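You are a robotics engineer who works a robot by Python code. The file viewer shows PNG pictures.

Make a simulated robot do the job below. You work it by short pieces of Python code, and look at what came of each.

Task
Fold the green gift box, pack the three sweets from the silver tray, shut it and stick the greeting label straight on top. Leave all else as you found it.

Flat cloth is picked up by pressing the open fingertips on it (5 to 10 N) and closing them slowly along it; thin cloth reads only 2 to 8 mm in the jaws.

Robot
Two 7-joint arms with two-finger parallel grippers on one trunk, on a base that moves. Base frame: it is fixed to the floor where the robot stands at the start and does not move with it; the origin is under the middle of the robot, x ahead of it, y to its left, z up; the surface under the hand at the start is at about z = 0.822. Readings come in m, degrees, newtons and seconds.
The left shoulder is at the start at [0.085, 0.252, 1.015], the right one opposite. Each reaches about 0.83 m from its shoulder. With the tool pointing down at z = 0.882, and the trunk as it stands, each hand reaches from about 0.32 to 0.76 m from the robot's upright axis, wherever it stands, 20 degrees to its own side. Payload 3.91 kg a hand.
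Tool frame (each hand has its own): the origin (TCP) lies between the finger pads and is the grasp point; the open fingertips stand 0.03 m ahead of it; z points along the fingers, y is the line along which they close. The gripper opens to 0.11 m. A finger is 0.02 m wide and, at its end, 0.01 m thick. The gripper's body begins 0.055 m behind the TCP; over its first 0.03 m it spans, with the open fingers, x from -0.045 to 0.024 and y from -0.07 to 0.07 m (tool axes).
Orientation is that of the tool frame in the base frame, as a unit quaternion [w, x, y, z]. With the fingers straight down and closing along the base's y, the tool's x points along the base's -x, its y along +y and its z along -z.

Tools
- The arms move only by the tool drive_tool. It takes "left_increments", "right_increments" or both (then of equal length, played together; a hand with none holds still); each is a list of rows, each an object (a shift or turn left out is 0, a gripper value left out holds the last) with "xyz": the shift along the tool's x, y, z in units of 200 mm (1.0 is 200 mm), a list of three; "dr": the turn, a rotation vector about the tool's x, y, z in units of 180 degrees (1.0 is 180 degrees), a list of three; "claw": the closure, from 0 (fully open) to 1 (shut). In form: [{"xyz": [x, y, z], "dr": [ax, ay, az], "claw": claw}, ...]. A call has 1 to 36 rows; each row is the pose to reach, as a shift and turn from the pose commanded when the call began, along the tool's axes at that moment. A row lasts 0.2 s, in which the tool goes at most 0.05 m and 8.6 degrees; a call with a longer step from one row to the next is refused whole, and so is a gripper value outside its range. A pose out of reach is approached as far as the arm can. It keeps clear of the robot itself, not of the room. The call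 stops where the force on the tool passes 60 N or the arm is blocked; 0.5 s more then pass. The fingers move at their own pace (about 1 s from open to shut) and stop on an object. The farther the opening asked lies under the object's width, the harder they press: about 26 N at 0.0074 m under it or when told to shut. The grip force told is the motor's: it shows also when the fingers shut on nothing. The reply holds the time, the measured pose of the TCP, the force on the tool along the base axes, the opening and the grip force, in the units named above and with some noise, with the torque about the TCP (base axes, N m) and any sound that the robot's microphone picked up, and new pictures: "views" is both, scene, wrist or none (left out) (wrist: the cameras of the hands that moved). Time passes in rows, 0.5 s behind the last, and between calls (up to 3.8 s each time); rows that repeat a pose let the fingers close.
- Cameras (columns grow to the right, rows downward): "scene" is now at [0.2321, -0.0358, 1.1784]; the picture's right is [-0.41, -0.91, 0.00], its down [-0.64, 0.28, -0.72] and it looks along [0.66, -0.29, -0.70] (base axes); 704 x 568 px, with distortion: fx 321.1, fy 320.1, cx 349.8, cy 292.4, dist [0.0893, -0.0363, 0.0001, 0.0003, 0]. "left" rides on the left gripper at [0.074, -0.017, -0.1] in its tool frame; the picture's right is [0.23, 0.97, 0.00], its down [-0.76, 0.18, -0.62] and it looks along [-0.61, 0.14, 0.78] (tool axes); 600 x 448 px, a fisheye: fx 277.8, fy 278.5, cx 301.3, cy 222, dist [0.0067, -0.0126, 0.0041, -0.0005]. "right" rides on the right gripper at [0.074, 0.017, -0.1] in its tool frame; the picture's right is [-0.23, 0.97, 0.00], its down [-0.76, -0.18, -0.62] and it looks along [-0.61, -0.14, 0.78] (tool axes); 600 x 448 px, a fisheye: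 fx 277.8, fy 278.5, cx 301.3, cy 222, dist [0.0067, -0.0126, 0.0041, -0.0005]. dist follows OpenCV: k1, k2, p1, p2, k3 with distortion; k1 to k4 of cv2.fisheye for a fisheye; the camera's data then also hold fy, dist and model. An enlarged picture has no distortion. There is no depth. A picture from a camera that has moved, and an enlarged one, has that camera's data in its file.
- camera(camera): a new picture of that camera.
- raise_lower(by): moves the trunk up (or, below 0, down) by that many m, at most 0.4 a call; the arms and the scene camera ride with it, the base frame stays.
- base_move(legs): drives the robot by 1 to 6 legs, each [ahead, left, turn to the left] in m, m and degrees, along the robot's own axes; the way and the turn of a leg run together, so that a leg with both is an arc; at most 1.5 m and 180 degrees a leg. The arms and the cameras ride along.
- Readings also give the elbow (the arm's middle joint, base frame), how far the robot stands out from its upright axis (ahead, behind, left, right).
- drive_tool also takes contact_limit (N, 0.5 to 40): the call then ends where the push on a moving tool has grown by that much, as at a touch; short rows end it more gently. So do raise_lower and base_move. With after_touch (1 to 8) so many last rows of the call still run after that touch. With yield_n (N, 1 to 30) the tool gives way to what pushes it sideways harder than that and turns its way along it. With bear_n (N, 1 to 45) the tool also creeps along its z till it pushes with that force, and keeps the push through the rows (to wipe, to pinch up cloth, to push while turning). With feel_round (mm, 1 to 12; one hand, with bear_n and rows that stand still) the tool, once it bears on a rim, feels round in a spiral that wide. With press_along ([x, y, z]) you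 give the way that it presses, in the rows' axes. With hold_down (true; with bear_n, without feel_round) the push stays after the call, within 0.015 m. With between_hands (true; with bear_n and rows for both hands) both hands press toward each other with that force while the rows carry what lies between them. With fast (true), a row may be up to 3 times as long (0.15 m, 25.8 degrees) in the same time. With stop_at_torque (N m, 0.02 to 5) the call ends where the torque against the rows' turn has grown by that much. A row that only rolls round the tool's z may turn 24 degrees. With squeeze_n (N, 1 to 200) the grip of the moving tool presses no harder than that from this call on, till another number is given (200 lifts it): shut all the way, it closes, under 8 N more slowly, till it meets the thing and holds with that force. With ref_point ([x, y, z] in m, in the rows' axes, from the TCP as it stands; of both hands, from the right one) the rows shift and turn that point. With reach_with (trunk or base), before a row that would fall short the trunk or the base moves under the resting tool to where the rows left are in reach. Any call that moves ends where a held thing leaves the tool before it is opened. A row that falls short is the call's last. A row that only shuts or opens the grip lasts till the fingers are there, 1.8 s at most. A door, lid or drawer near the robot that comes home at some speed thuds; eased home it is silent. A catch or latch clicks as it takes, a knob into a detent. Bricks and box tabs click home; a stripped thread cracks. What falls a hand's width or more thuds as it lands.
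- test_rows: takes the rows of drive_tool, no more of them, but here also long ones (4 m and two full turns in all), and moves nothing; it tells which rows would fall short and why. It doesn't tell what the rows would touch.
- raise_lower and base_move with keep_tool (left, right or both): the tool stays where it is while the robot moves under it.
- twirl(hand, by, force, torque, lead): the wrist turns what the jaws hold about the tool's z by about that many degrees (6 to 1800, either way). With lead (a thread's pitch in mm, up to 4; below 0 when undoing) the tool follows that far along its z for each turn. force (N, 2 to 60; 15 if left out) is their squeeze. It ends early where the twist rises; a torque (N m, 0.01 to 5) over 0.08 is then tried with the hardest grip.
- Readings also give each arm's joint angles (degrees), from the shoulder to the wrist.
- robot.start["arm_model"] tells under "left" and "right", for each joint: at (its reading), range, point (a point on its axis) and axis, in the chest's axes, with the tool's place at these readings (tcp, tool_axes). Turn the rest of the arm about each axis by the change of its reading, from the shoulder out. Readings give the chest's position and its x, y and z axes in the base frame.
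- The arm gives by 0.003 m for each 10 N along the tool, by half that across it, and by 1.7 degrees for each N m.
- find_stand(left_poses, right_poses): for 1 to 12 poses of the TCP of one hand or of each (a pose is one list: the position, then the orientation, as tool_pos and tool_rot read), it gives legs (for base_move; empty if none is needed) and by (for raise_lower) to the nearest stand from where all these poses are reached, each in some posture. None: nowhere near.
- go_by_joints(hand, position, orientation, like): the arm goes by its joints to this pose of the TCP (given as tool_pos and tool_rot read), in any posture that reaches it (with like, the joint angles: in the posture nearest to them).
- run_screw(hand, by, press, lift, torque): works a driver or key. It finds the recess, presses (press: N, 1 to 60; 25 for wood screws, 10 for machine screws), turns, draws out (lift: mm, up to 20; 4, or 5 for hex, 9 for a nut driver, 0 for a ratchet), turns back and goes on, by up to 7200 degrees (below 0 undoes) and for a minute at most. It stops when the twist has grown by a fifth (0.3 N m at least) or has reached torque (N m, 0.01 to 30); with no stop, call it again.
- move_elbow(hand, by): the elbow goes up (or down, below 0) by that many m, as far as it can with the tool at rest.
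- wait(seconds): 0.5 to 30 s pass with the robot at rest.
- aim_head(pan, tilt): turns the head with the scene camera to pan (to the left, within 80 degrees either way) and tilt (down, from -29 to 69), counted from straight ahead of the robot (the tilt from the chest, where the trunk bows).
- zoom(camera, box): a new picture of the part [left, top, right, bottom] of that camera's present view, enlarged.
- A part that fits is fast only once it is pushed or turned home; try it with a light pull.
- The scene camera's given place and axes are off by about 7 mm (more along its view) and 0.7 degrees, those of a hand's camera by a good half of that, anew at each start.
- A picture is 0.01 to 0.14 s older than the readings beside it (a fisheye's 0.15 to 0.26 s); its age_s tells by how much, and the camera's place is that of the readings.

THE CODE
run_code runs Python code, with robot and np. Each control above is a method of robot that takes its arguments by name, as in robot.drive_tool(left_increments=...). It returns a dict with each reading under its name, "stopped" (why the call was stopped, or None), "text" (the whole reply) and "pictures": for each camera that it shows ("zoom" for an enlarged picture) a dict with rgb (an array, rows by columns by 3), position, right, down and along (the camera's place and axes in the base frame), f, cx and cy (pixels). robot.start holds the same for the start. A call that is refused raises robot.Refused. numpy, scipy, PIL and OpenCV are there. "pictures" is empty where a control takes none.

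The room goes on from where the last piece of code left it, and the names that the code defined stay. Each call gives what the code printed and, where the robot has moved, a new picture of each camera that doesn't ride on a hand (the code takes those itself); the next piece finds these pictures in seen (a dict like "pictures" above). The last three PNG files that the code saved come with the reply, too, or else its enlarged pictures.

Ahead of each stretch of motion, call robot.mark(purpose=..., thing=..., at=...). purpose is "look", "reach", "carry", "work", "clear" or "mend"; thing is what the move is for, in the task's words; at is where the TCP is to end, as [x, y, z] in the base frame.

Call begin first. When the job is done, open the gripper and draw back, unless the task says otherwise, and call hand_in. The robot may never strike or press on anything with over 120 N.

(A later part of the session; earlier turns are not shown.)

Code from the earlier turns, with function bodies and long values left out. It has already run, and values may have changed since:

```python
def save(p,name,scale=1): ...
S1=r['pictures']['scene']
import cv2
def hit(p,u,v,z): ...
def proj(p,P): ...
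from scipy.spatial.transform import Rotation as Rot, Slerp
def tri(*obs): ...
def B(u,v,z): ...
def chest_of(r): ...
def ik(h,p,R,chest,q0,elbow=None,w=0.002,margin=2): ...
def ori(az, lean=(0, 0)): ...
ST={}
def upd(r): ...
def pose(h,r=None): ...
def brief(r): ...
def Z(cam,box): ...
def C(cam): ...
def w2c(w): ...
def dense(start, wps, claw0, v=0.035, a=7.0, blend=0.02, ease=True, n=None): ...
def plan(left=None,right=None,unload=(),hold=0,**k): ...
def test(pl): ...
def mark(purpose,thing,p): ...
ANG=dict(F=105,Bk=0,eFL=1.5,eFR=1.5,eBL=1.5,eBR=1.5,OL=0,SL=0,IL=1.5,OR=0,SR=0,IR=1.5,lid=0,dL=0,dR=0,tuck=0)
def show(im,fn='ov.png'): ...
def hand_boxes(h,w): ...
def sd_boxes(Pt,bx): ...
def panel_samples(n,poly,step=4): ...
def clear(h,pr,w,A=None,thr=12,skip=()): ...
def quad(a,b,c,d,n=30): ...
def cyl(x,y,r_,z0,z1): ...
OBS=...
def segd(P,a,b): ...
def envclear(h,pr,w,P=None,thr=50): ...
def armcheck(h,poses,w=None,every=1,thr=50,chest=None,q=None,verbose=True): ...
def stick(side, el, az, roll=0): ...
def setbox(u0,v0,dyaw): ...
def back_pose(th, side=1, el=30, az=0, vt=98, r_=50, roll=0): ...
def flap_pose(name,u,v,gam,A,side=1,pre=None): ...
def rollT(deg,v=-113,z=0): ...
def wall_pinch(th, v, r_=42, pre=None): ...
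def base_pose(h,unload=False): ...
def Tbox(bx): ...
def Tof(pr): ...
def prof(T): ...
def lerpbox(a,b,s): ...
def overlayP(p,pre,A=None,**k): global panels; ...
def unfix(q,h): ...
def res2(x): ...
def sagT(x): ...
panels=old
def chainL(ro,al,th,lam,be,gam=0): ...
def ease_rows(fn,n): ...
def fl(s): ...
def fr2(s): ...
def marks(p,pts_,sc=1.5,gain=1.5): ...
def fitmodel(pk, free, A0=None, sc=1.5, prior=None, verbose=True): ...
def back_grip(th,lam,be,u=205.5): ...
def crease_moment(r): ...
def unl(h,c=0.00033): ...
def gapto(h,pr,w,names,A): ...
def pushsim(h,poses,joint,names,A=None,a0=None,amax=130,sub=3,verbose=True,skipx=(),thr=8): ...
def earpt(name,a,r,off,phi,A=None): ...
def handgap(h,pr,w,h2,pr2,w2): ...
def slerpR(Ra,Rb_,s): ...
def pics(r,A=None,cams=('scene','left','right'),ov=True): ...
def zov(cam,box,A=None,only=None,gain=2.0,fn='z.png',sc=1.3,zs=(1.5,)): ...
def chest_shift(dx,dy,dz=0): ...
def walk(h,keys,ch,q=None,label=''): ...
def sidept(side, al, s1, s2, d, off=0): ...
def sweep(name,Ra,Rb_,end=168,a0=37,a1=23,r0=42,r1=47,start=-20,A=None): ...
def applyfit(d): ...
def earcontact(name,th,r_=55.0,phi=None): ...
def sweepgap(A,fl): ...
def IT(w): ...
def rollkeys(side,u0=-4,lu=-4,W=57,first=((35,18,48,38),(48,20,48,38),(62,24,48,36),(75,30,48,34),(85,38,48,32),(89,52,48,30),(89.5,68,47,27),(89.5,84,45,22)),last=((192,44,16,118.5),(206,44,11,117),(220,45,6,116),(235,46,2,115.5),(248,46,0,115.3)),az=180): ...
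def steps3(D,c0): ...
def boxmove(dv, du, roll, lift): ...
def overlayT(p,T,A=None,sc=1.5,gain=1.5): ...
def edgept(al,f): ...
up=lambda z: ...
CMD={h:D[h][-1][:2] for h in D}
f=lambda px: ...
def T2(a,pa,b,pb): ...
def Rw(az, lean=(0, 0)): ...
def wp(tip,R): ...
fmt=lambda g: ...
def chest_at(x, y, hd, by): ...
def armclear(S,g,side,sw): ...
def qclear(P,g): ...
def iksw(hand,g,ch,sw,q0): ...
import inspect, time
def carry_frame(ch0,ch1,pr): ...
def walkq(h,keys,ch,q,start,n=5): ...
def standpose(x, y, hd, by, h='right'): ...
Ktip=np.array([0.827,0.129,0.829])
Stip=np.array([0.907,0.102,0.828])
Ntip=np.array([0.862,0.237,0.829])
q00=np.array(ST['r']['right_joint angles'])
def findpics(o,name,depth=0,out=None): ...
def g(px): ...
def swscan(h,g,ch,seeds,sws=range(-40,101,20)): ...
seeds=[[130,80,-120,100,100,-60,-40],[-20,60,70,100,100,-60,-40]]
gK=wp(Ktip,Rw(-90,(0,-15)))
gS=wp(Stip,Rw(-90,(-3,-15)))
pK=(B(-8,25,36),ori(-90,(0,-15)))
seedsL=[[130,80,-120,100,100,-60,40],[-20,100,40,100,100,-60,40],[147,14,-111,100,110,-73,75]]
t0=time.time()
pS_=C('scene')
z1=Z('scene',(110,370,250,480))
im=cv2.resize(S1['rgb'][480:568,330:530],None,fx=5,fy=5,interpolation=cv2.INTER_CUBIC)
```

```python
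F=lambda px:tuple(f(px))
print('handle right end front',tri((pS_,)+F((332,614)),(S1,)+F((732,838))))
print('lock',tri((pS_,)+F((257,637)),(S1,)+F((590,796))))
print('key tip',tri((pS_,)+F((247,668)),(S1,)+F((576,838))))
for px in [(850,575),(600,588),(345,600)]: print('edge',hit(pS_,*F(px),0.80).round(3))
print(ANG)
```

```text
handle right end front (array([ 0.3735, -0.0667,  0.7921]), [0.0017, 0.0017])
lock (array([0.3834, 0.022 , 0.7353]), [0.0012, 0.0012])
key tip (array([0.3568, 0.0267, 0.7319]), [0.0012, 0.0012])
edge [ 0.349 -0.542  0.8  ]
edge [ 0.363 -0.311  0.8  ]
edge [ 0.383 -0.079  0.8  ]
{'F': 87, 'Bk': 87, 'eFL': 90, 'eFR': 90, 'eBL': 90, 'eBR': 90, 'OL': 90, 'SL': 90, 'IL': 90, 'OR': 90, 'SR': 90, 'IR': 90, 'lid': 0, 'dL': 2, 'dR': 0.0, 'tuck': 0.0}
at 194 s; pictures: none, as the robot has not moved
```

```python
from scipy.spatial import cKDTree
pts=[]
PN=panels()
for n in ('lid','tuck','dL','dR','Bk','F','OL','OR'):
    T,poly=PN[n]; S_=panel_samples(n,poly,8)
    S_=np.asarray(S_); 
    if S_.shape[1]==2: S_=np.c_[S_,np.full(len(S_),1.5)]
    Q=(T[:3,:3]@S_[:,:3].T).T+T[:3,3]
    pts.append(np.array([B(*q) for q in Q]))
OBS['box']=np.vstack(pts); print(OBS['box'].min(0),OBS['box'].max(0))
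BT=cKDTree(OBS['box'])
def qclear2(P,g,T):
    E=P[3]; Wc=g[0]-g[1][:,2]*0.19; S=P[1]; s=np.linspace(0,1,20)[:,None]
    return min(T.query(E+(Wc-E)*0.72*s)[0].min()-0.06,T.query(E)[0]-0.075,T.query(S+(E-S)*s)[0].min()-0.065,T.query(E+(Wc-E)*(0.72+0.28*s))[0].min()-0.05)
t0=time.time()
for (x,y,hd,by) in [(0.12,-0.06,85,0.155),(0.12,-0.02,85,0.155),(0.12,0.03,85,0.155),(0.12,0.03,70,0.155),(0.12,0.08,70,0.155)]:
    ch=chest_at(x,y,hd,by); print('stand',x,y,hd,by,'sh',(ch[0]+ch[1]@[0.02,-0.252,0]).round(3))
    g_=wp(Ntip+[0.012,-0.003,0],Rw(165,(8,-8)))
    for sw,q,P in swscan('right',g_,ch,[[130,80,-120,100,100,-60,-140],[-20,60,70,100,100,-60,-140]],sws=range(0,101,20)):
        print('    N',sw,q.round(0),P[3].round(2),int(qclear(P,g_)*1000),int(qclear2(P,g_,BT)*1000))
print(envclear('right',g_,70,None,80))
print(time.time()-t0)
```

```text
[ 0.4187 -0.4522  0.8235] [ 0.5796 -0.1354  1.0791]
stand 0.12 -0.06 85 0.155 sh [ 0.376 -0.031  1.229]
    N 20 [  83.   80.  -95.   49.  -57.   61. -122.] [0.7  0.02 1.18] 26 173
    N 40 [  87.   80. -101.   49.  -55.   60. -123.] [0.7  0.02 1.19] 28 175
    N 60 [ -55.  115.   -1.   49.   -1.   51. -144.] [0.69 0.08 1.23] 46 215
    N 80 [ -55.  117.   -4.   49.    4.   51. -146.] [0.69 0.09 1.23] 45 218
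    N 100 [ -57.  122.  -16.   49.   22.   53. -154.] [0.68 0.12 1.23] 40 225
stand 0.12 -0.02 85 0.155 sh [0.376 0.009 1.229]
    N 40 [ -43.  105.    1.   56.  -21.   49. -137.] [0.7  0.07 1.24] 57 228
    N 60 [ -44.  110.   -8.   56.   -7.   48. -144.] [0.7  0.09 1.25] 57 239
    N 80 [ -47.  115.  -16.   56.   10.   48. -153.] [0.69 0.12 1.25] 54 249
    N 100 [ -51.  121.  -24.   56.   26.   50. -160.] [0.68 0.14 1.25] 48 255
stand 0.12 0.03 85 0.155 sh [0.376 0.059 1.229]
    N 20 [  74.   93.  -96.   62.  -50.   54. -127.] [0.71 0.04 1.22] 52 226
    N 40 [  69.   93.  -90.   62.  -50.   54. -128.] [0.71 0.04 1.22] 52 226
    N 60 [  52.   93.  -75.   62.  -48.   53. -128.] [0.71 0.04 1.22] 54 229
    N 80 [ -23.  104.  -24.   62.  -15.   45. -144.] [0.71 0.1  1.26] 64 265
    N 100 [ -31.  109.  -25.   62.   -0.   45. -152.] [0.7  0.12 1.26] 63 274
stand 0.12 0.03 70 0.155 sh [ 0.374 -0.008  1.229]
    N 20 [ 109.   68. -130.   53.  -48.   57. -125.] [0.71 0.03 1.2 ] 43 193
    N 40 [ 116.   65. -145.   53.  -37.   54. -129.] [0.7  0.04 1.22] 48 204
    N 60 [ 116.   65. -145.   53.  -37.   54. -129.] [0.7  0.04 1.22] 48 204
    N 80 [ -56.  129.   -1.   53.    3.   49. -148.] [0.69 0.1  1.24] 51 233
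    N 100 [ -57.  135.  -14.   53.   22.   51. -156.] [0.68 0.13 1.24] 45 242
stand 0.12 0.08 70 0.155 sh [0.374 0.042 1.229]
    N 20 [ 110.   76. -128.   60.  -54.   56. -125.] [0.71 0.03 1.21] 46 212
    N 40 [ 121.   73. -145.   60.  -45.   53. -129.] [0.71 0.04 1.22] 53 224
    N 60 [ 121.   73. -145.   60.  -45.   53. -129.] [0.71 0.04 1.22] 53 224
    N 80 [ -49.  124.   -7.   60.    3.   46. -152.] [0.7  0.12 1.26] 60 266
    N 100 [ -52.  131.  -19.   60.   23.   48. -163.] [0.69 0.15 1.26] 54 275
{'wall:wjoint': 32}
4.972889423370361
at 194 s; pictures: none, as the robot has not moved
```

```python
def ikpath(h,poses,ch,q):
    out=[]
    for pr in poses:
        q,e,er,P=ik(h,pr[0],pr[1],ch,q); out.append((q,e,P,pr))
    return out
def summ(o,nm):
    cc=[qclear(P,pr) for q,e,P,pr in o]; cb=[qclear2(P,pr,BT) for q,e,P,pr in o]; Q=np.array([q for q,_,_,_ in o])
    print('   ',nm,'end',Q[-1].round(0),'el',o[-1][2][3].round(2),'err %.3f'%max(e for _,e,_,_ in o),'card',int(min(cc)*1000),'box',int(min(cb)*1000),'q4max',int(Q[:,3].max()),'|q6|min',int(np.abs(Q[:,5]).min()),'q2max',int(Q[:,1].max()),'q3min',int(Q[:,2].min()))
    return Q[-1]
def upp(g,dz,dx=0,dy=0): return (g[0]+[dx,dy,dz],g[1])
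def trial(x,y,hd,by,lk=-22,ls=-15):
    ch=chest_at(x,y,hd,by); sp=standpose(x,y,hd,by); print('stand',x,y,hd,by,'sh',(ch[0]+ch[1]@[0.02,-0.252,0]).round(3),'hand',sp[0].round(2))
    q=ik('right',sp[0],sp[1],ch,q00)[0]
    gK=wp(Ktip,Rw(-90,(3,lk))); gS=wp(Stip,Rw(-90,(-3,ls))); gN=wp(Ntip+[0.012,-0.003,0],Rw(165,(8,-8)))
    pK=(B(-8,25,36),ori(-90,(0,lk))); pS=(B(-8,25,55),ori(-90,(0,ls))); pN=(B(-4,-62,36),ori(180,(0,-8)))
    cur=sp
    for nm,g_,p_ in (('K',gK,pK),('S',gS,pS),('N',gN,pN)):
        hi=(np.array([g_[0][0]-0.01,g_[0][1]-0.03,1.06 if nm!='N' else 1.12]),g_[1])
        way=[hi,upp(g_,0.05),g_] if nm=='K' else [(np.array([0.50,cur[0][1],1.15]),cur[1]),(np.array([0.70,-0.12,1.15]),g_[1]),hi,upp(g_,0.05),g_]
        if nm=='K': way=[(np.array([0.72,0.0,1.16]),g_[1])]+way
        o=ikpath('right',dense(cur,way,0,v=0.06,a=12,ease=False),ch,q); q=summ(o,'to '+nm)
        way=[hi,(np.array([0.70,-0.12,1.15]),p_[1]),(np.array([0.50,p_[0][1],1.15]),p_[1]),p_]
        o=ikpath('right',dense(g_,way,0,v=0.06,a=12,ease=False),ch,q); q=summ(o,'place '+nm); cur=p_
t0=time.time()
for st_ in [(0.13,0.12,50,0.155),(0.13,0.07,50,0.155),(0.14,0.14,40,0.155)]: trial(*st_)
print(time.time()-t0)
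```

```text
stand 0.13 0.12 50 0.155 sh [ 0.356 -0.003  1.229] hand [0.58 0.35 1.12]
    to K end [ 115.   77. -130.   82.  122.  -40.  -55.] el [ 0.66 -0.13  1.21] err 0.000 card 45 box 20 q4max 128 |q6|min 39 q2max 109 q3min -129
    place K end [  81.  138. -142.  112.  160.  -24. -141.] el [ 0.4  -0.32  1.33] err 0.102 card 60 box 31 q4max 119 |q6|min 23 q2max 144 q3min -141
    to S end [  94.   72. -101.   64.  110.  -50.  -56.] el [ 0.67 -0.11  1.18] err 0.079 card 58 box 36 q4max 121 |q6|min 28 q2max 144 q3min -133
    place S end [  71.  137. -137.  119.  160.  -15. -138.] el [ 0.42 -0.3   1.36] err 0.102 card 81 box 37 q4max 124 |q6|min 14 q2max 144 q3min -136
    to N end [ 86.  49. -74.  45.  92. -75.  57.] el [0.67 0.02 1.13] err 0.084 card -29 box 44 q4max 124 |q6|min 21 q2max 144 q3min -128
    place N end [  76.  135. -143.  105.  161.  -18.  -53.] el [ 0.42 -0.31  1.34] err 0.098 card 5 box 32 q4max 120 |q6|min 18 q2max 144 q3min -143
stand 0.13 0.07 50 0.155 sh [ 0.356 -0.053  1.229] hand [0.58 0.3  1.12]
    to K end [ 110.   71. -123.   80.  119.  -40.  -49.] el [ 0.68 -0.15  1.21] err 0.000 card 52 box 42 q4max 126 |q6|min 40 q2max 102 q3min -123
    place K end [  78.  135. -140.  121.  160.  -14. -138.] el [ 0.42 -0.36  1.33] err 0.094 card 66 box 32 q4max 129 |q6|min 14 q2max 144 q3min -140
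    to S end [  95.   67. -100.   62.  108.  -51.  -52.] el [ 0.68 -0.13  1.18] err 0.087 card 66 box 36 q4max 130 |q6|min 19 q2max 144 q3min -130
    place S end [  67.  133. -134.  128.  159.   -6. -134.] el [ 0.45 -0.34  1.37] err 0.088 card 90 box 37 q4max 134 |q6|min 5 q2max 144 q3min -133
    to N end [ 89.  38. -72.  31.  90. -77.  54.] el [0.66 0.03 1.13] err 0.096 card -31 box 44 q4max 134 |q6|min 12 q2max 144 q3min -124
    place N end [  71.  132. -140.  115.  161.  -10.  -49.] el [ 0.44 -0.35  1.35] err 0.102 card 0 box 32 q4max 127 |q6|min 9 q2max 144 q3min -140
stand 0.14 0.14 40 0.155 sh [ 0.341 -0.02   1.229] hand [0.62 0.29 1.12]
    to K end [ 106.   65. -118.   77.  119.  -44.  -54.] el [ 0.65 -0.14  1.2 ] err 0.000 card 41 box 68 q4max 123 |q6|min 43 q2max 95 q3min -118
    place K end [  73.  128. -131.  114.  160.  -21. -138.] el [ 0.4  -0.33  1.33] err 0.053 card 58 box 35 q4max 123 |q6|min 21 q2max 144 q3min -130
    to S end [ 91.  59. -92.  58. 103. -56. -57.] el [ 0.66 -0.11  1.16] err 0.062 card 47 box 36 q4max 123 |q6|min 26 q2max 144 q3min -120
    place S end [  60.  127. -122.  121.  161.  -13. -136.] el [ 0.43 -0.31  1.36] err 0.053 card 73 box 37 q4max 127 |q6|min 12 q2max 144 q3min -122
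    to N end [ 89.  31. -69.  30.  84. -79.  50.] el [0.65 0.05 1.12] err 0.073 card -35 box 44 q4max 127 |q6|min 18 q2max 144 q3min -114
    place N end [  72.  129. -131.  108.  140.  -19.  -32.] el [ 0.39 -0.33  1.34] err 0.054 card -11 box 32 q4max 120 |q6|min 19 q2max 144 q3min -130
13.44818663597107
at 194 s; pictures: none, as the robot has not moved
```

```python
def trial(x,y,hd,by,lk=-25,ls=-15,which='KS',vb=False):
    ch=chest_at(x,y,hd,by); sp=standpose(x,y,hd,by); print('stand',x,y,hd,by,'sh',(ch[0]+ch[1]@[0.02,-0.252,0]).round(3),'hand',sp[0].round(2),'left',standpose(x,y,hd,by,'left')[0].round(2))
    q=ik('right',sp[0],sp[1],ch,q00)[0]
    gK=wp(Ktip,Rw(-90,(3,lk))); gS=wp(Stip,Rw(-90,(-3,ls)))
    pK=(B(-8,28,36),ori(-90,(0,lk))); pS=(B(-8,28,55),ori(-90,(0,ls)))
    cur=sp
    for nm,g_,p_ in (('K',gK,pK),('S',gS,pS)):
        hi=(np.array([g_[0][0]-0.01,g_[0][1]-0.03,0.98]),g_[1])
        way=[hi,upp(g_,0.05),g_] if nm=='K' else [(np.array([0.49,cur[0][1],1.13]),cur[1]),(np.array([0.62,-0.22,1.13]),g_[1]),(np.array([0.78,-0.05,1.05]),g_[1]),hi,upp(g_,0.05),g_]
        if nm=='K': way=[(np.array([0.70,-0.04,1.13]),g_[1])]+way
        o=ikpath('right',dense(cur,way,0,v=0.06,a=12,ease=False),ch,q); q=summ(o,'to '+nm)
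        way=[hi,(np.array([0.78,-0.05,1.05]),g_[1]),(np.array([0.62,-0.22,1.135]),p_[1]),(np.array([0.49,p_[0][1],1.135]),p_[1]),p_]
        o=ikpath('right',dense(g_,way,0,v=0.06,a=12,ease=False),ch,q); q=summ(o,'place '+nm); cur=p_
        if vb:
            for q_,e,P,pr in o: print('       ',pr[0].round(2),q_.round(0),'%.3f'%e,P[3].round(2))
t0=time.time()
for st_ in [(0.15,0.12,30,0.155),(0.15,0.12,20,0.155),(0.16,0.16,20,0.155),(0.15,0.06,30,0.155)]: trial(*st_)
trial(0.15,0.12,25,0.155,vb=True)
print(time.time()-t0)
```

```text
stand 0.15 0.12 30 0.155 sh [ 0.32  -0.073  1.229] hand [0.65 0.19 1.12] left [0.55 0.38 1.12]
    to K end [ 101.   48. -110.   67.  119.  -47.  -55.] el [ 0.64 -0.15  1.17] err 0.000 card 44 box 53 q4max 121 |q6|min 46 q2max 87 q3min -111
    place K end [  58.  117. -111.  120.  159.  -17. -132.] el [ 0.4  -0.38  1.33] err 0.009 card 61 box 35 q4max 130 |q6|min 16 q2max 144 q3min -110
    to S end [  98.   38. -102.   43.  110.  -57.  -61.] el [ 0.65 -0.09  1.15] err 0.008 card 36 box 38 q4max 130 |q6|min 21 q2max 144 q3min -105
    place S end [  96.  132. -122.  128.   87.  -42.  -69.] el [ 0.28 -0.4   1.27] err 0.009 card 73 box 37 q4max 136 |q6|min 41 q2max 144 q3min -122
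stand 0.15 0.12 20 0.155 sh [ 0.284 -0.099  1.229] hand [0.66 0.1  1.12] left [0.59 0.31 1.12]
    to K end [  98.   30. -102.   51.  117.  -55.  -61.] el [ 0.61 -0.13  1.15] err 0.000 card 27 box 31 q4max 115 |q6|min 54 q2max 71 q3min -107
    place K end [ 138.  135. -136.  120.   85.  -70.  -78.] el [ 0.19 -0.4   1.11] err 0.000 card 49 box 35 q4max 132 |q6|min 57 q2max 135 q3min -136
    to S end [ 96.  12. -92.  11. 107. -64. -76.] el [ 0.6  -0.03  1.13] err 0.007 card -20 box 38 q4max 132 |q6|min 63 q2max 135 q3min -125
    place S end [ 145.  139. -135.  128.   72.  -84.  -70.] el [ 0.19 -0.38  1.08] err 0.104 card 1 box 37 q4max 136 |q6|min 72 q2max 139 q3min -134
stand 0.16 0.16 20 0.155 sh [ 0.294 -0.059  1.229] hand [0.67 0.14 1.12] left [0.6  0.35 1.12]
    to K end [  99.   37. -104.   59.  118.  -53.  -61.] el [ 0.61 -0.13  1.16] err 0.000 card 29 box 40 q4max 117 |q6|min 52 q2max 76 q3min -107
    place K end [ 141.  140. -132.  115.   86.  -78.  -86.] el [ 0.18 -0.34  1.1 ] err 0.000 card 50 box 35 q4max 126 |q6|min 55 q2max 140 q3min -131
    to S end [ 96.  21. -95.  24. 108. -64. -73.] el [ 0.61 -0.04  1.14] err 0.000 card -7 box 38 q4max 126 |q6|min 63 q2max 140 q3min -121
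    place S end [ 134.  137. -129.  123.   78.  -76.  -76.] el [ 0.19 -0.36  1.13] err 0.000 card 47 box 37 q4max 131 |q6|min 65 q2max 137 q3min -129
stand 0.15 0.06 30 0.155 sh [ 0.32  -0.133  1.229] hand [0.65 0.13 1.12] left [0.55 0.32 1.12]
    to K end [  99.   40. -106.   62.  116.  -48.  -51.] el [ 0.65 -0.17  1.16] err 0.000 card 50 box 41 q4max 119 |q6|min 48 q2max 78 q3min -107
    place K end [  90.  122. -126.  129.   96.  -26.  -72.] el [ 0.34 -0.46  1.27] err 0.004 card 66 box 35 q4max 141 |q6|min 26 q2max 144 q3min -125
    to S end [  97.   28. -100.   33.  109.  -59.  -60.] el [ 0.64 -0.1   1.14] err 0.001 card 34 box 38 q4max 141 |q6|min 35 q2max 144 q3min -114
    place S end [ 128.  144. -132.  136.   70.  -70.  -60.] el [ 0.22 -0.44  1.14] err 0.012 card 76 box 37 q4max 141 |q6|min 61 q2max 144 q3min -131
stand 0.15 0.12 25 0.155 sh [ 0.303 -0.087  1.229] hand [0.66 0.14 1.12] left [0.57 0.34 1.12]
    to K end [  99.   39. -105.   60.  118.  -51.  -57.] el [ 0.62 -0.14  1.16] err 0.000 card 37 box 38 q4max 118 |q6|min 50 q2max 78 q3min -107
    place K end [ 137.  145. -131.  120.   84.  -75.  -82.] el [ 0.19 -0.37  1.1 ] err 0.000 card 56 box 35 q4max 132 |q6|min 53 q2max 144 q3min -131
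        [0.82 0.1  0.91] [ 106.   45. -106.   69.  116.  -54.  -52.] 0.000 [ 0.62 -0.18  1.19]
        [0.82 0.08 0.97] [ 112.   51. -106.   77.  115.  -58.  -49.] 0.000 [ 0.61 -0.21  1.22]
        [0.81 0.04 1.  ] [ 116.   58. -106.   83.  114.  -62.  -48.] 0.000 [ 0.6  -0.25  1.24]
        [ 0.79 -0.01  1.03] [ 120.   67. -105.   89.  114.  -67.  -49.] 0.000 [ 0.57 -0.29  1.24]
        [ 0.77 -0.06  1.05] [ 123.   76. -104.   95.  113.  -72.  -50.] 0.000 [ 0.54 -0.33  1.24]
        [ 0.74 -0.1   1.07] [ 126.   85. -102.  103.  112.  -76.  -49.] 0.000 [ 0.49 -0.36  1.24]
        [ 0.7  -0.14  1.09] [129.  95. -99. 109. 111. -82. -49.] 0.000 [ 0.45 -0.39  1.22]
        [ 0.66 -0.18  1.11] [131. 104. -94. 114. 112. -89. -50.] 0.000 [ 0.4  -0.41  1.21]
        [ 0.62 -0.21  1.13] [132. 113. -89. 118. 113. -95. -52.] 0.000 [ 0.35 -0.42  1.2 ]
        [ 0.56 -0.24  1.14] [ 133.  122.  -85.  124.  115. -101.  -53.] 0.000 [ 0.3  -0.42  1.18]
        [ 0.51 -0.25  1.13] [ 133.  132.  -82.  129.  117. -105.  -57.] 0.000 [ 0.25 -0.41  1.16]
        [ 0.49 -0.26  1.09] [ 134.  139.  -87.  132.  113. -103.  -62.] 0.000 [ 0.21 -0.4   1.14]
        [ 0.49 -0.26  1.04] [135. 143. -99. 132. 104. -98. -68.] 0.000 [ 0.19 -0.38  1.13]
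        [ 0.49 -0.26  0.98] [ 133.  145. -110.  131.   96.  -88.  -74.] 0.000 [ 0.18 -0.38  1.13]
        [ 0.49 -0.26  0.92] [ 133.  145. -121.  126.   90.  -80.  -78.] 0.000 [ 0.18 -0.38  1.12]
        [ 0.49 -0.26  0.86] [ 137.  145. -131.  120.   84.  -75.  -82.] 0.000 [ 0.19 -0.37  1.1 ]
    to S end [ 95.  25. -90.  28. 102. -63. -67.] el [ 0.62 -0.06  1.13] err 0.000 card 8 box 38 q4max 132 |q6|min 63 q2max 144 q3min -121
    place S end [ 131.  141. -129.  128.   76.  -74.  -70.] el [ 0.2  -0.39  1.13] err 0.000 card 56 box 37 q4max 137 |q6|min 66 q2max 141 q3min -128
        [0.9  0.08 0.91] [100.  35. -91.  45. 100. -66. -58.] 0.000 [ 0.63 -0.12  1.17]
        [0.89 0.06 0.97] [105.  42. -92.  57.  99. -70. -53.] 0.000 [ 0.63 -0.16  1.19]
        [0.86 0.03 1.  ] [108.  52. -91.  71.  98. -72. -47.] 0.000 [ 0.61 -0.21  1.21]
        [ 0.82 -0.01  1.02] [110.  62. -91.  85.  97. -74. -43.] 0.000 [ 0.59 -0.26  1.22]
        [ 0.79 -0.05  1.05] [113.  72. -90.  96.  98. -77. -41.] 0.000 [ 0.55 -0.31  1.23]
        [ 0.75 -0.08  1.07] [115.  81. -89. 105.  99. -80. -41.] 0.000 [ 0.51 -0.35  1.23]
        [ 0.71 -0.13  1.09] [117.  90. -87. 111. 102. -85. -42.] 0.000 [ 0.47 -0.38  1.23]
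        [ 0.67 -0.17  1.11] [119.  99. -84. 116. 104. -90. -44.] 0.000 [ 0.43 -0.4   1.23]
        [ 0.63 -0.2   1.13] [120. 107. -81. 120. 108. -95. -47.] 0.000 [ 0.38 -0.41  1.22]
        [ 0.58 -0.23  1.13] [122. 116. -78. 125. 110. -99. -50.] 0.000 [ 0.32 -0.42  1.21]
        [ 0.53 -0.25  1.13] [ 124.  127.  -77.  131.  113. -103.  -53.] 0.000 [ 0.26 -0.42  1.2 ]
        [ 0.49 -0.26  1.11] [ 125.  135.  -80.  136.  111. -102.  -58.] 0.000 [ 0.22 -0.41  1.19]
        [ 0.49 -0.26  1.05] [126. 139. -92. 137. 102. -95. -62.] 0.000 [ 0.2  -0.4   1.17]
        [ 0.49 -0.26  1.  ] [ 126.  141. -104.  137.   92.  -88.  -66.] 0.000 [ 0.19 -0.39  1.16]
        [ 0.49 -0.26  0.94] [ 128.  142. -117.  133.   83.  -81.  -68.] 0.000 [ 0.19 -0.39  1.15]
        [ 0.49 -0.26  0.88] [ 131.  141. -129.  128.   76.  -74.  -70.] 0.000 [ 0.2  -0.39  1.13]
11.58446478843689
at 194 s; pictures: none, as the robot has not moved
```

```python
def turnpose(pr,c,deg):
    Rz=Rot.from_euler('z',deg,degrees=True).as_matrix(); c=np.array([c[0],c[1],0]); return (c+Rz@(pr[0]-c),Rz@pr[1])
def trial(x,y,hP,hQ,by=0.15,lk=-20,ls=-12,vb=False,zc=1.155):
    cP=chest_at(x,y,hP,by); cQ=chest_at(x,y,hQ,by); sp=standpose(x,y,hP,by); print('stand',x,y,hP,hQ,'sh',(cP[0]+cP[1]@[0.02,-0.252,0]).round(3),'hand',sp[0].round(2))
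    q=ik('right',sp[0],sp[1],cP,q00)[0]
    G={'K':(wp(Ktip,Rw(90,(3,lk))),(B(-8,28,36),ori(90,(0,lk)))),'S':(wp(Stip,Rw(90,(-3,ls))),(B(-8,28,55),ori(90,(0,ls)))),
       'N':(wp(Ntip+[0.008,-0.002,0],Rw(165,(8,-8))),(B(-4,-62,36),ori(180,(0,-8))))}
    cur=sp
    for nm,(g_,p_) in G.items():
        top=(np.array([g_[0][0]-0.03,g_[0][1]-0.03,zc-0.02]),g_[1])
        mid=(np.array([0.69,(cur[0][1]+top[0][1])/2,zc]),slerpR(cur[1],g_[1],0.6))
        o=ikpath('right',dense(cur,[mid,top,upp(g_,0.06),g_],0,v=0.05,a=12,ease=False),cP,q); q=summ(o,'to '+nm)
        if vb:
            for q_,e,P,pr in o: print('       ',pr[0].round(2),q_.round(0),'%.3f'%e,P[3].round(2),int(qclear(P,pr)*1000))
        ov=(np.array([p_[0][0],p_[0][1],zc]),p_[1]); cp=turnpose(ov,(x,y),hP-hQ)
        o=ikpath('right',dense(g_,[upp(g_,0.06),top,cp],0,v=0.05,a=12,ease=False),cP,q); q=summ(o,'lift '+nm+str(cp[0].round(2)))
        o=ikpath('right',dense(ov,[p_],0,v=0.05,a=12,ease=False),cQ,q); q=summ(o,'place '+nm)
        o=ikpath('right',dense(p_,[ov],0,v=0.05,a=12,ease=False),cQ,q); q=o[-1][0]; cur=cp
trial(0.125,0.07,62,15,vb=True)
trial(0.125,0.07,70,15)
```

```text
stand 0.125 0.07 62 15 sh [ 0.372 -0.002  1.224] hand [0.52 0.39 1.11]
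    to K end [ 134.   92. -145.   87.  111.  -43.  134.] el [ 0.67 -0.15  1.2 ] err 0.000 card 49 box 30 q4max 114 |q6|min 42 q2max 108 q3min -144
        [0.54 0.37 1.12] [ 140.   48. -109.  112.  104.  -82.   75.] 0.000 [0.68 0.09 1.33] 166
        [0.56 0.35 1.12] [ 141.   53. -110.  114.  105.  -83.   83.] 0.000 [0.69 0.06 1.32] 159
        [0.58 0.33 1.13] [ 143.   58. -111.  114.  106.  -84.   89.] 0.000 [0.69 0.03 1.32] 152
        [0.6  0.31 1.13] [ 145.   64. -111.  114.  107.  -85.   96.] 0.000 [ 0.7  -0.    1.31] 147
        [0.63 0.3  1.14] [ 146.   69. -112.  114.  108.  -86.  103.] 0.000 [ 0.7  -0.03  1.3 ] 144
        [0.65 0.28 1.15] [ 148.   74. -112.  113.  108.  -88.  110.] 0.000 [ 0.7  -0.06  1.28] 142
        [0.67 0.26 1.15] [ 149.   78. -111.  112.  108.  -90.  116.] 0.000 [ 0.69 -0.08  1.27] 141
        [0.69 0.23 1.15] [ 151.   83. -111.  111.  107.  -92.  123.] 0.000 [ 0.69 -0.1   1.26] 141
        [0.71 0.21 1.15] [ 152.   88. -110.  111.  106.  -94.  129.] 0.000 [ 0.68 -0.13  1.24] 135
        [0.73 0.18 1.15] [ 152.   94. -109.  110.  104.  -96.  136.] 0.000 [ 0.67 -0.15  1.22] 132
        [0.76 0.15 1.14] [ 153.   99. -107.  108.  102.  -98.  141.] 0.000 [ 0.66 -0.17  1.2 ] 132
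        [0.78 0.12 1.14] [ 153.  103. -106.  106.  100.  -99.  147.] 0.000 [ 0.65 -0.18  1.19] 135
        [0.79 0.1  1.13] [ 152.  106. -105.  104.   98.  -99.  153.] 0.000 [ 0.64 -0.2   1.18] 135
        [0.8  0.09 1.09] [ 151.  108. -109.  103.   96.  -94.  151.] 0.000 [ 0.64 -0.2   1.17] 122
        [0.81 0.1  1.05] [ 149.  108. -116.  102.   95.  -86.  148.] 0.000 [ 0.63 -0.2   1.17] 100
        [0.82 0.11 1.  ] [ 148.  107. -123.  100.   94.  -77.  146.] 0.000 [ 0.64 -0.2   1.17] 79
        [0.82 0.11 0.95] [ 147.  104. -132.   96.   95.  -68.  143.] 0.000 [ 0.64 -0.19  1.17] 63
        [0.83 0.12 0.9 ] [ 145.  100. -141.   92.  100.  -57.  140.] 0.000 [ 0.66 -0.17  1.18] 54
        [0.83 0.12 0.86] [ 134.   92. -145.   87.  111.  -43.  134.] 0.000 [ 0.67 -0.15  1.2 ] 49
    lift K[0.62 0.11 1.16] end [ 149.  107.  -96.  132.  117. -103.  142.] el [ 0.63 -0.2   1.18] err 0.000 card 55 box 35 q4max 132 |q6|min 54 q2max 108 q3min -134
    place K end [ 134.  107. -145.  125.   81.  -53.  126.] el [ 0.26 -0.49  1.17] err 0.000 card 341 box 36 q4max 136 |q6|min 53 q2max 116 q3min -144
    to S end [ 114.   84. -128.   71.  113.  -46.  129.] el [ 0.69 -0.1   1.21] err 0.000 card 68 box 37 q4max 129 |q6|min 46 q2max 108 q3min -127
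        [0.65 0.1  1.16] [ 146.  108.  -93.  129.  112. -105.  147.] 0.000 [ 0.63 -0.21  1.18] 146
        [0.68 0.09 1.15] [ 145.  109.  -92.  125.  107. -106.  153.] 0.000 [ 0.63 -0.21  1.18] 148
        [0.72 0.08 1.15] [ 144.  108.  -92.  119.  102. -106.  152.] 0.000 [ 0.63 -0.21  1.18] 149
        [0.77 0.08 1.15] [ 143.  106.  -93.  110.   97. -105.  149.] 0.000 [ 0.64 -0.2   1.19] 150
        [0.82 0.07 1.14] [ 142.  103.  -95.  101.   94. -103.  145.] 0.000 [ 0.64 -0.19  1.2 ] 154
        [0.86 0.07 1.13] [ 141.  101.  -96.   92.   91. -100.  143.] 0.000 [ 0.65 -0.18  1.21] 154
        [0.88 0.07 1.1 ] [ 138.  100. -101.   88.   91.  -93.  141.] 0.000 [ 0.66 -0.18  1.21] 145
        [0.89 0.08 1.05] [ 135.   99. -107.   87.   92.  -84.  140.] 0.000 [ 0.66 -0.18  1.21] 128
        [0.89 0.08 1.  ] [ 132.   97. -113.   84.   94.  -75.  138.] 0.000 [ 0.66 -0.17  1.21] 111
        [0.9  0.09 0.95] [ 128.   94. -119.   80.   98.  -65.  136.] 0.000 [ 0.67 -0.15  1.21] 96
        [0.9  0.09 0.91] [ 122.   89. -124.   76.  104.  -55.  133.] 0.000 [ 0.68 -0.13  1.21] 82
        [0.91 0.1  0.86] [ 114.   84. -128.   71.  113.  -46.  129.] 0.000 [ 0.69 -0.1   1.21] 68
    lift S[0.62 0.11 1.16] end [ 140.  103.  -88.  134.  114. -105.  145.] el [ 0.64 -0.2   1.2 ] err 0.000 card 83 box 57 q4max 133 |q6|min 55 q2max 105 q3min -121
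    place S end [ 121.  102. -132.  130.   75.  -57.  137.] el [ 0.28 -0.49  1.2 ] err 0.000 card 321 box 37 q4max 138 |q6|min 57 q2max 110 q3min -131
    to N end [  98.   64. -105.   55.  114.  -63.   60.] el [0.7  0.01 1.17] err 0.000 card 19 box 88 q4max 124 |q6|min 63 q2max 98 q3min -104
        [0.66 0.13 1.15] [ 139.   98.  -90.  125.  110. -104.  129.] 0.000 [ 0.66 -0.17  1.22] 142
        [0.7  0.16 1.15] [ 137.   94.  -92.  115.  107. -103.  114.] 0.000 [ 0.67 -0.15  1.23] 138
        [0.74 0.17 1.15] [ 136.   90.  -94.  105.  105. -102.  103.] 0.000 [ 0.68 -0.13  1.23] 137
        [0.79 0.18 1.14] [ 134.   85.  -95.   93.  103. -101.   92.] 0.000 [ 0.69 -0.11  1.24] 134
        [0.83 0.2  1.13] [132.  81. -97.  82. 102. -99.  81.] 0.000 [ 0.7  -0.08  1.25] 123
        [0.85 0.21 1.1 ] [128.  78. -99.  77. 102. -94.  76.] 0.000 [ 0.7  -0.07  1.25] 114
        [0.86 0.21 1.05] [ 123.   77. -101.   75.  103.  -87.   74.] 0.000 [ 0.7  -0.06  1.24] 103
        [0.86 0.22 1.  ] [ 117.   75. -103.   72.  105.  -80.   71.] 0.000 [ 0.7  -0.05  1.23] 88
        [0.87 0.23 0.95] [ 111.   72. -104.   67.  107.  -74.   68.] 0.000 [ 0.7  -0.03  1.21] 69
        [0.87 0.23 0.91] [ 105.   68. -105.   61.  111.  -68.   64.] 0.000 [ 0.7  -0.01  1.2 ] 46
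        [0.87 0.23 0.86] [  98.   64. -105.   55.  114.  -63.   60.] 0.000 [0.7  0.01 1.17] 19
    lift N[0.68 0.05 1.16] end [ 134.  111.  -81.  125.  108. -113.   37.] el [ 0.62 -0.23  1.2 ] err 0.000 card 45 box 46 q4max 125 |q6|min 68 q2max 110 q3min -104
    place N end [ 125.  111. -133.  120.   77.  -61.   30.] el [ 0.23 -0.49  1.18] err 0.000 card 390 box 32 q4max 129 |q6|min 61 q2max 118 q3min -133
stand 0.125 0.07 70 15 sh [0.38  0.033 1.224] hand [0.47 0.44 1.11]
    to K end [ 161.  124. -140.   90.   81.  -71.  135.] el [ 0.62 -0.16  1.08] err 0.000 card 34 box -15 q4max 117 |q6|min 71 q2max 124 q3min -139
    lift K[0.6  0.18 1.16] end [ 158.  108. -102.  132.  116. -106.  143.] el [ 0.67 -0.12  1.17] err 0.000 card 33 box -17 q4max 132 |q6|min 77 q2max 123 q3min -131
    place K end [ 134.  107. -145.  125.   81.  -53.  126.] el [ 0.26 -0.49  1.17] err 0.000 card 341 box 36 q4max 136 |q6|min 53 q2max 119 q3min -144
    to S end [ 145.  104. -145.   74.   97.  -55.  130.] el [ 0.67 -0.12  1.17] err 0.000 card 57 box 37 q4max 130 |q6|min 55 q2max 116 q3min -144
    lift S[0.6  0.18 1.16] end [ 144.  103.  -92.  134.  114. -106.  145.] el [ 0.68 -0.12  1.2 ] err 0.000 card 66 box 52 q4max 133 |q6|min 65 q2max 113 q3min -131
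    place S end [ 126.  103. -136.  130.   74.  -59.  137.] el [ 0.28 -0.49  1.19] err 0.000 card 321 box 37 q4max 138 |q6|min 58 q2max 110 q3min -135
    to N end [ 107.   77. -120.   63.  120.  -58.   59.] el [0.71 0.02 1.2 ] err 0.000 card 43 box 108 q4max 125 |q6|min 57 q2max 102 q3min -119
    lift N[0.68 0.13 1.16] end [ 134.  111.  -81.  125.  108. -113.   37.] el [ 0.65 -0.16  1.2 ] err 0.000 card 60 box 74 q4max 125 |q6|min 64 q2max 110 q3min -117
    place N end [ 125.  111. -133.  120.   77.  -61.   30.] el [ 0.23 -0.49  1.18] err 0.000 card 390 box 32 q4max 129 |q6|min 61 q2max 118 q3min -133
at 194 s; pictures: none, as the robot has not moved
```

```python
mark('reach','sweets on the silver tray',[0.52,0.39,1.11])
r=upd(robot.raise_lower(by=0.15)); brief(r)
print(r['chest position'],r['chest axes'],r['trunk travel left (down, up)'],r['stands out'],r['robot x, y, heading'])
print(pose('left')[0],pose('right')[0])
def legto(a,b):
    th=np.radians(b[2]-a[2]); h=np.radians(a[2]); d=np.array([b[0]-a[0],b[1]-a[1]]); d=np.array([[np.cos(h),np.sin(h)],[-np.sin(h),np.cos(h)]])@d
    if abs(th)>1e-4:
        V=np.array([[np.sin(th),-(1-np.cos(th))],[1-np.cos(th),np.sin(th)]])/th; d=np.linalg.solve(V,d)
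    return [float(d[0]),float(d[1]),float(b[2]-a[2])]
b0=r['robot x, y, heading']; print(legto(b0,(0.02,-0.07,38)),legto((0.02,-0.07,38),(0.12,0.07,62)))
```

```text
t 196.4 stopped: None
left box [-23.8 106.8 290.6] F [-0.5  0.8 -0.7] M [-0.02 -0.    0.  ] w 0.0341 0.1 q [102.  14. -84.  86.  88. -97.  69.] el [0.34 0.1  1.27]
right box [ -25.7 -110.3  289.7] F [-0.1 -0.3  0.3] M [ 0.01  0.02 -0.01] w 0.0339 0.1 q [  96.   40.  -77.  103.   85. -100.   65.] el [ 0.28 -0.65  1.24]
[-0.0089, -0.2038, 1.2544] [[0.9855, -0.0046, -0.1698], [0.0047, 1.0, 0.0001], [0.1698, -0.0009, 0.9855]] [-0.504, 0.01] [0.519, 0.28, 0.368, 0.515] [-0.0033, -0.2022, -0.4]
[ 0.4768 -0.182   1.1126] [ 0.4634 -0.3986  1.1117]
[0.0658866622001124, 0.11986911255167922, 38.4] [0.17278541814143797, 0.01348418548579598, 24.0]
at 196 s; pictures: scene
```

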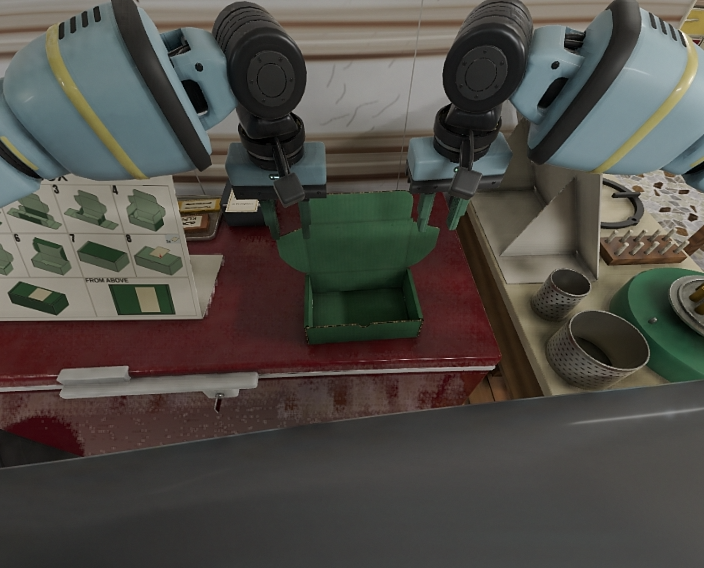

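```python
CH0=chest_of(ST['r']); BP0=np.array(ST['r']['robot x, y, heading'])
def chest_at(x,y,hd,by=0):
    Rz=Rot.from_euler('z',hd-BP0[2],degrees=True).as_matrix()
    return np.array([x,y,0])+Rz@(CH0[0]-[BP0[0],BP0[1],0]),Rz@CH0[1]
q00=np.array(ST['r']['right_joint angles'])
for a in [(0.125,0.07,62,18),(0.125,0.07,72,18),(0.125,0.04,78,18),(0.13,0.10,70,18)]: trial(*a,by=0)
```

```text
stand 0.125 0.07 62 18 sh [ 0.356 -0.036  1.251] hand [0.52 0.39 1.11]
    to K end [ 70.  83. -97.  78. 116. -41. 131.] el [ 0.67 -0.14  1.21] err 0.000 card 47 box 106 q4max 107 |q6|min 40 q2max 101 q3min -96
    lift K[0.62 0.08 1.16] end [ 93. 110. -68. 131. 117. -86. 134.] el [ 0.6  -0.26  1.27] err 0.000 card 59 box 110 q4max 130 |q6|min 46 q2max 109 q3min -93
    place K end [  73.   95. -108.  119.   87.  -36.  128.] el [ 0.32 -0.49  1.24] err 0.000 card 341 box 36 q4max 132 |q6|min 35 q2max 111 q3min -108
    to S end [ 62.  76. -82.  59. 106. -51. 128.] el [ 0.68 -0.11  1.19] err 0.000 card 58 box 105 q4max 127 |q6|min 50 q2max 110 q3min -82
    lift S[0.62 0.08 1.16] end [ 87. 107. -61. 132. 112. -91. 140.] el [ 0.61 -0.25  1.28] err 0.000 card 79 box 110 q4max 132 |q6|min 56 q2max 107 q3min -80
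    place S end [ 66.  95. -97. 124.  76. -46. 142.] el [ 0.32 -0.48  1.25] err 0.000 card 321 box 37 q4max 135 |q6|min 45 q2max 108 q3min -97
    to N end [ 68.  51. -66.  33.  92. -74.  54.] el [0.66 0.03 1.14] err 0.000 card -18 box 127 q4max 122 |q6|min 73 q2max 99 q3min -66
    lift N[0.68 0.02 1.16] end [ 90. 115. -66. 124. 109. -96.  33.] el [ 0.58 -0.28  1.28] err 0.000 card 5 box 125 q4max 124 |q6|min 77 q2max 114 q3min -66
    place N end [  76.  100. -110.  114.   82.  -44.   35.] el [ 0.29 -0.49  1.25] err 0.000 card 390 box 32 q4max 126 |q6|min 44 q2max 116 q3min -109
stand 0.125 0.07 72 18 sh [0.371 0.006 1.251] hand [0.45 0.46 1.11]
    to K end [  90.   98. -123.   84.  122.  -36.  126.] el [ 0.68 -0.12  1.24] err 0.000 card 49 box 118 q4max 112 |q6|min 35 q2max 118 q3min -122
    lift K[0.61 0.17 1.16] end [ 94. 110. -68. 131. 116. -87. 134.] el [ 0.65 -0.17  1.27] err 0.000 card 62 box 124 q4max 130 |q6|min 43 q2max 119 q3min -112
    place K end [  73.   95. -109.  119.   87.  -36.  128.] el [ 0.32 -0.49  1.24] err 0.000 card 341 box 36 q4max 132 |q6|min 35 q2max 111 q3min -108
    to S end [  74.   91. -109.   67.  122.  -40.  123.] el [ 0.69 -0.08  1.23] err 0.000 card 69 box 133 q4max 128 |q6|min 40 q2max 120 q3min -108
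    lift S[0.61 0.17 1.16] end [ 84. 107. -59. 132. 113. -90. 139.] el [ 0.66 -0.16  1.29] err 0.000 card 88 box 148 q4max 132 |q6|min 47 q2max 117 q3min -102
    place S end [ 63.  95. -95. 124.  76. -45. 142.] el [ 0.32 -0.48  1.25] err 0.000 card 321 box 37 q4max 135 |q6|min 45 q2max 108 q3min -94
    to N end [ 59.  72. -73.  52. 107. -65.  59.] el [0.7  0.01 1.17] err 0.000 card 13 box 158 q4max 123 |q6|min 64 q2max 105 q3min -73
    lift N[0.68 0.12 1.16] end [ 86. 116. -63. 124. 110. -94.  32.] el [ 0.63 -0.2   1.29] err 0.000 card 41 box 146 q4max 124 |q6|min 68 q2max 115 q3min -72
    place N end [  71.  100. -106.  114.   82.  -43.   35.] el [ 0.29 -0.49  1.26] err 0.000 card 390 box 32 q4max 126 |q6|min 43 q2max 116 q3min -106
stand 0.125 0.04 78 18 sh [0.376 0.002 1.251] hand [0.41 0.46 1.11]
    to K end [ 102.  105. -131.   85.  116.  -37.  131.] el [ 0.68 -0.13  1.23] err 0.000 card 51 box 114 q4max 114 |q6|min 37 q2max 124 q3min -131
    lift K[0.57 0.2  1.16] end [ 96. 106. -69. 134. 115. -86. 141.] el [ 0.68 -0.13  1.27] err 0.000 card 62 box 115 q4max 133 |q6|min 45 q2max 125 q3min -118
    place K end [  72.   92. -107.  121.   80.  -36.  138.] el [ 0.33 -0.51  1.23] err 0.000 card 341 box 36 q4max 135 |q6|min 36 q2max 107 q3min -107
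    to S end [  89.   96. -124.   69.  123.  -39.  124.] el [ 0.7  -0.08  1.24] err 0.000 card 74 box 134 q4max 131 |q6|min 39 q2max 122 q3min -124
    lift S[0.57 0.2  1.16] end [ 88. 102. -60. 135. 111. -91. 147.] el [ 0.69 -0.11  1.27] err 0.000 card 91 box 144 q4max 134 |q6|min 47 q2max 121 q3min -113
    place S end [ 64.  91. -94. 126.  72. -48. 149.] el [ 0.34 -0.51  1.24] err 0.000 card 321 box 37 q4max 137 |q6|min 47 q2max 104 q3min -94
    to N end [ 62.  77. -85.  53. 117. -60.  58.] el [0.7  0.02 1.19] err 0.000 card 33 box 165 q4max 127 |q6|min 59 q2max 105 q3min -84
    lift N[0.65 0.16 1.16] end [ 88. 112. -63. 128. 110. -95.  39.] el [ 0.67 -0.16  1.28] err 0.000 card 61 box 155 q4max 127 |q6|min 64 q2max 112 q3min -82
    place N end [  71.   98. -105.  118.   78.  -44.   43.] el [ 0.3  -0.52  1.25] err 0.000 card 390 box 32 q4max 130 |q6|min 44 q2max 113 q3min -105
stand 0.13 0.1 70 18 sh [0.373 0.027 1.251] hand [0.47 0.47 1.11]
    to K end [  92.   99. -124.   85.  121.  -36.  125.] el [ 0.68 -0.11  1.24] err 0.000 card 47 box 116 q4max 113 |q6|min 36 q2max 119 q3min -124
    lift K[0.64 0.16 1.16] end [ 94. 114. -70. 128. 117. -88. 128.] el [ 0.63 -0.18  1.27] err 0.000 card 59 box 121 q4max 128 |q6|min 44 q2max 121 q3min -114
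    place K end [  78.   98. -114.  116.   92.  -36.  119.] el [ 0.3  -0.46  1.25] err 0.000 card 341 box 36 q4max 130 |q6|min 36 q2max 115 q3min -113
    to S end [  75.   92. -110.   69.  122.  -40.  121.] el [ 0.69 -0.07  1.23] err 0.000 card 68 box 131 q4max 127 |q6|min 40 q2max 123 q3min -109
    lift S[0.64 0.16 1.16] end [ 84. 112. -60. 130. 113. -89. 132.] el [ 0.64 -0.17  1.29] err 0.000 card 87 box 149 q4max 130 |q6|min 47 q2max 118 q3min -102
    place S end [ 66.  99. -99. 122.  80. -44. 134.] el [ 0.31 -0.46  1.26] err 0.000 card 321 box 37 q4max 133 |q6|min 43 q2max 113 q3min -98
    to N end [ 59.  74. -75.  56. 108. -63.  59.] el [0.7  0.01 1.18] err 0.000 card 20 box 157 q4max 122 |q6|min 63 q2max 108 q3min -75
    lift N[0.71 0.1  1.16] end [ 86. 119. -65. 121. 110. -94.  26.] el [ 0.62 -0.2   1.29] err 0.000 card 49 box 144 q4max 120 |q6|min 68 q2max 118 q3min -73
    place N end [  75.  103. -110.  111.   87.  -43.   27.] el [ 0.28 -0.47  1.26] err 0.000 card 390 box 32 q4max 123 |q6|min 43 q2max 119 q3min -110
at 196 s; pictures: none, as the robot has not moved
```

```python
b0=ST['r']['robot x, y, heading']
mark('reach','sweets on the silver tray',[0.52,0.39,1.11])
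r=upd(robot.base_move(legs=[legto(b0,(0.02,-0.07,38)),legto((0.02,-0.07,38),(0.122,0.07,62))])); brief(r)
print(r['robot x, y, heading'],r['chest position'],r['stands out']); print(pose('left')[0],pose('right')[0])
```

```text
t 200.2 stopped: None
left box [-209.3  780.8  291.8] F [ 0.2  0.1 -0.6] M [ 0.03  0.   -0.02] w 0.0341 0.0 q [102.  14. -84.  86.  88. -97.  69.] el [0.02 0.51 1.27]
right box [-17.3 676.9 291.2] F [ 0.9  0.1 -0.3] M [-0.06 -0.01 -0.02] w 0.0339 0.2 q [  96.   40.  -77.  103.   85. -100.   65.] el [0.65 0.11 1.24]
[0.1203, 0.0672, 61.5] [0.1195, 0.0622, 1.2539] [0.519, 0.28, 0.369, 0.514]
[0.3273 0.5009 1.1138] [0.5135 0.387  1.1132]
at 200 s; pictures: scene
```

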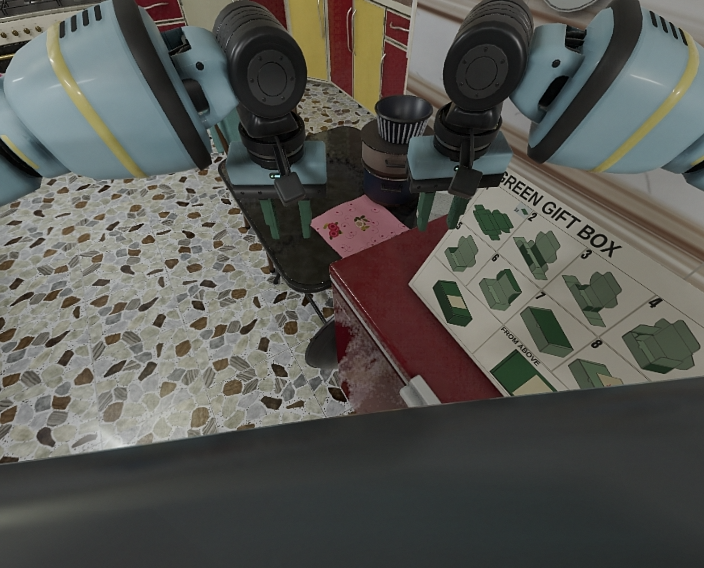

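```python
def resync():
    for h in ('left','right'): CMD[h]=pose(h)
print(CMD)
```

```text
{'left': (array([ 0.4738, -0.1793,  0.962 ]), array([[-0.9962,  0.0516,  0.0702],
       [ 0.0523,  0.9986,  0.0082],
       [-0.0697,  0.0118, -0.9975]])), 'right': (array([ 0.4615, -0.3987,  0.962 ]), array([[-0.9947,  0.0546,  0.0874],
       [ 0.0532,  0.9984, -0.0183],
       [-0.0883, -0.0136, -0.996 ]]))}
at 200 s; pictures: none, as the robot has not moved
```

```python
gK=wp(Ktip,Rw(90,(3,-20))); cur=pose('right')
wps=[(np.array([0.62,0.25,1.155]),slerpR(cur[1],gK[1],0.4),w2c(55)),(np.array([0.72,0.145,1.16]),slerpR(cur[1],gK[1],0.8),w2c(76)),(np.array([0.80,0.10,1.13]),gK[1]),(np.array([0.82,0.10,1.01]),gK[1])]
pl=plan(right=wps,v=0.042,a=8)
test(pl); armcheck('right',pl[1]['right'],every=3,thr=70)
```

```text
23 rows: every row is in reach
0 [  96.   42.  -76.  104.   86. -100.   68.] err 0.000 0.0 el [0.65 0.1  1.24] {}
3 [  96.   54.  -72.  110.   92. -100.   86.] err 0.000 0.0 el [0.68 0.03 1.24] {}
6 [ 96.  67. -70. 113.  97. -99. 101.] err 0.000 0.0 el [ 0.68 -0.04  1.25] {}
9 [ 95.  78. -68. 113. 101. -96. 115.] err 0.000 0.0 el [ 0.68 -0.1   1.25] {'card:f+': 63}
12 [ 95.  87. -68. 112. 103. -92. 128.] err 0.000 0.0 el [ 0.66 -0.16  1.26] {'card:f+': 45}
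15 [ 94.  95. -69. 108. 105. -89. 140.] err 0.000 0.0 el [ 0.65 -0.2   1.26] {'card:f-': 36}
18 [ 91.  98. -73.  99. 105. -82. 150.] err 0.000 0.0 el [ 0.64 -0.21  1.26] {'card:f-': 54}
21 [ 84.  97. -85.  93. 106. -65. 144.] err 0.000 0.0 el [ 0.64 -0.21  1.26] {}
22 [ 83.  96. -86.  92. 106. -63. 142.] err 0.000 0.0 el [ 0.64 -0.2   1.25] {}
at 200 s; pictures: scene
```

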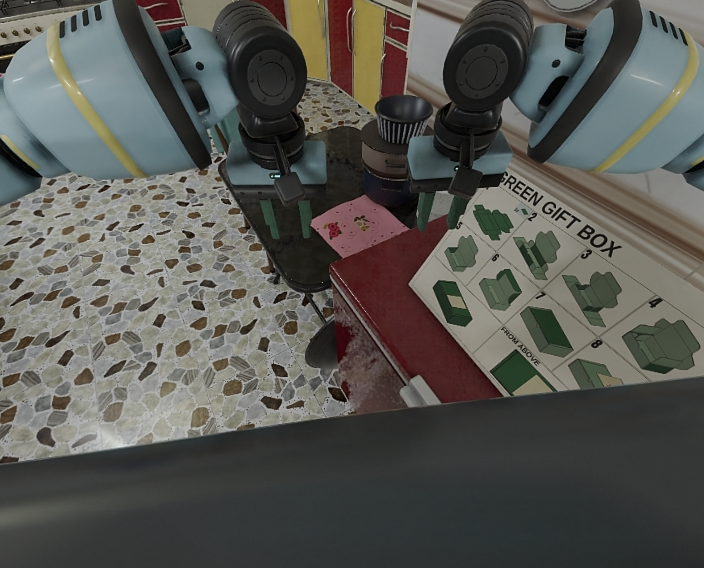

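```python
p=C('scene'); im=cv2.resize(p['rgb'],None,fx=1.5,fy=1.5,interpolation=cv2.INTER_CUBIC).copy()
O=OBS['card']; top=O[O[:,2]>1.08]; foot=O[O[:,2]<0.825]
for Q in np.vstack([top,foot]):
    uv=(np.array(proj(p,Q)).ravel()+0.5)*1.5-0.5
    if np.all(np.abs(uv)<3000): cv2.circle(im,(int(uv[0]),int(uv[1])),1,(255,0,0),-1)
show(im,'a.png')
```

```text
at 200 s; pictures: a.png
```

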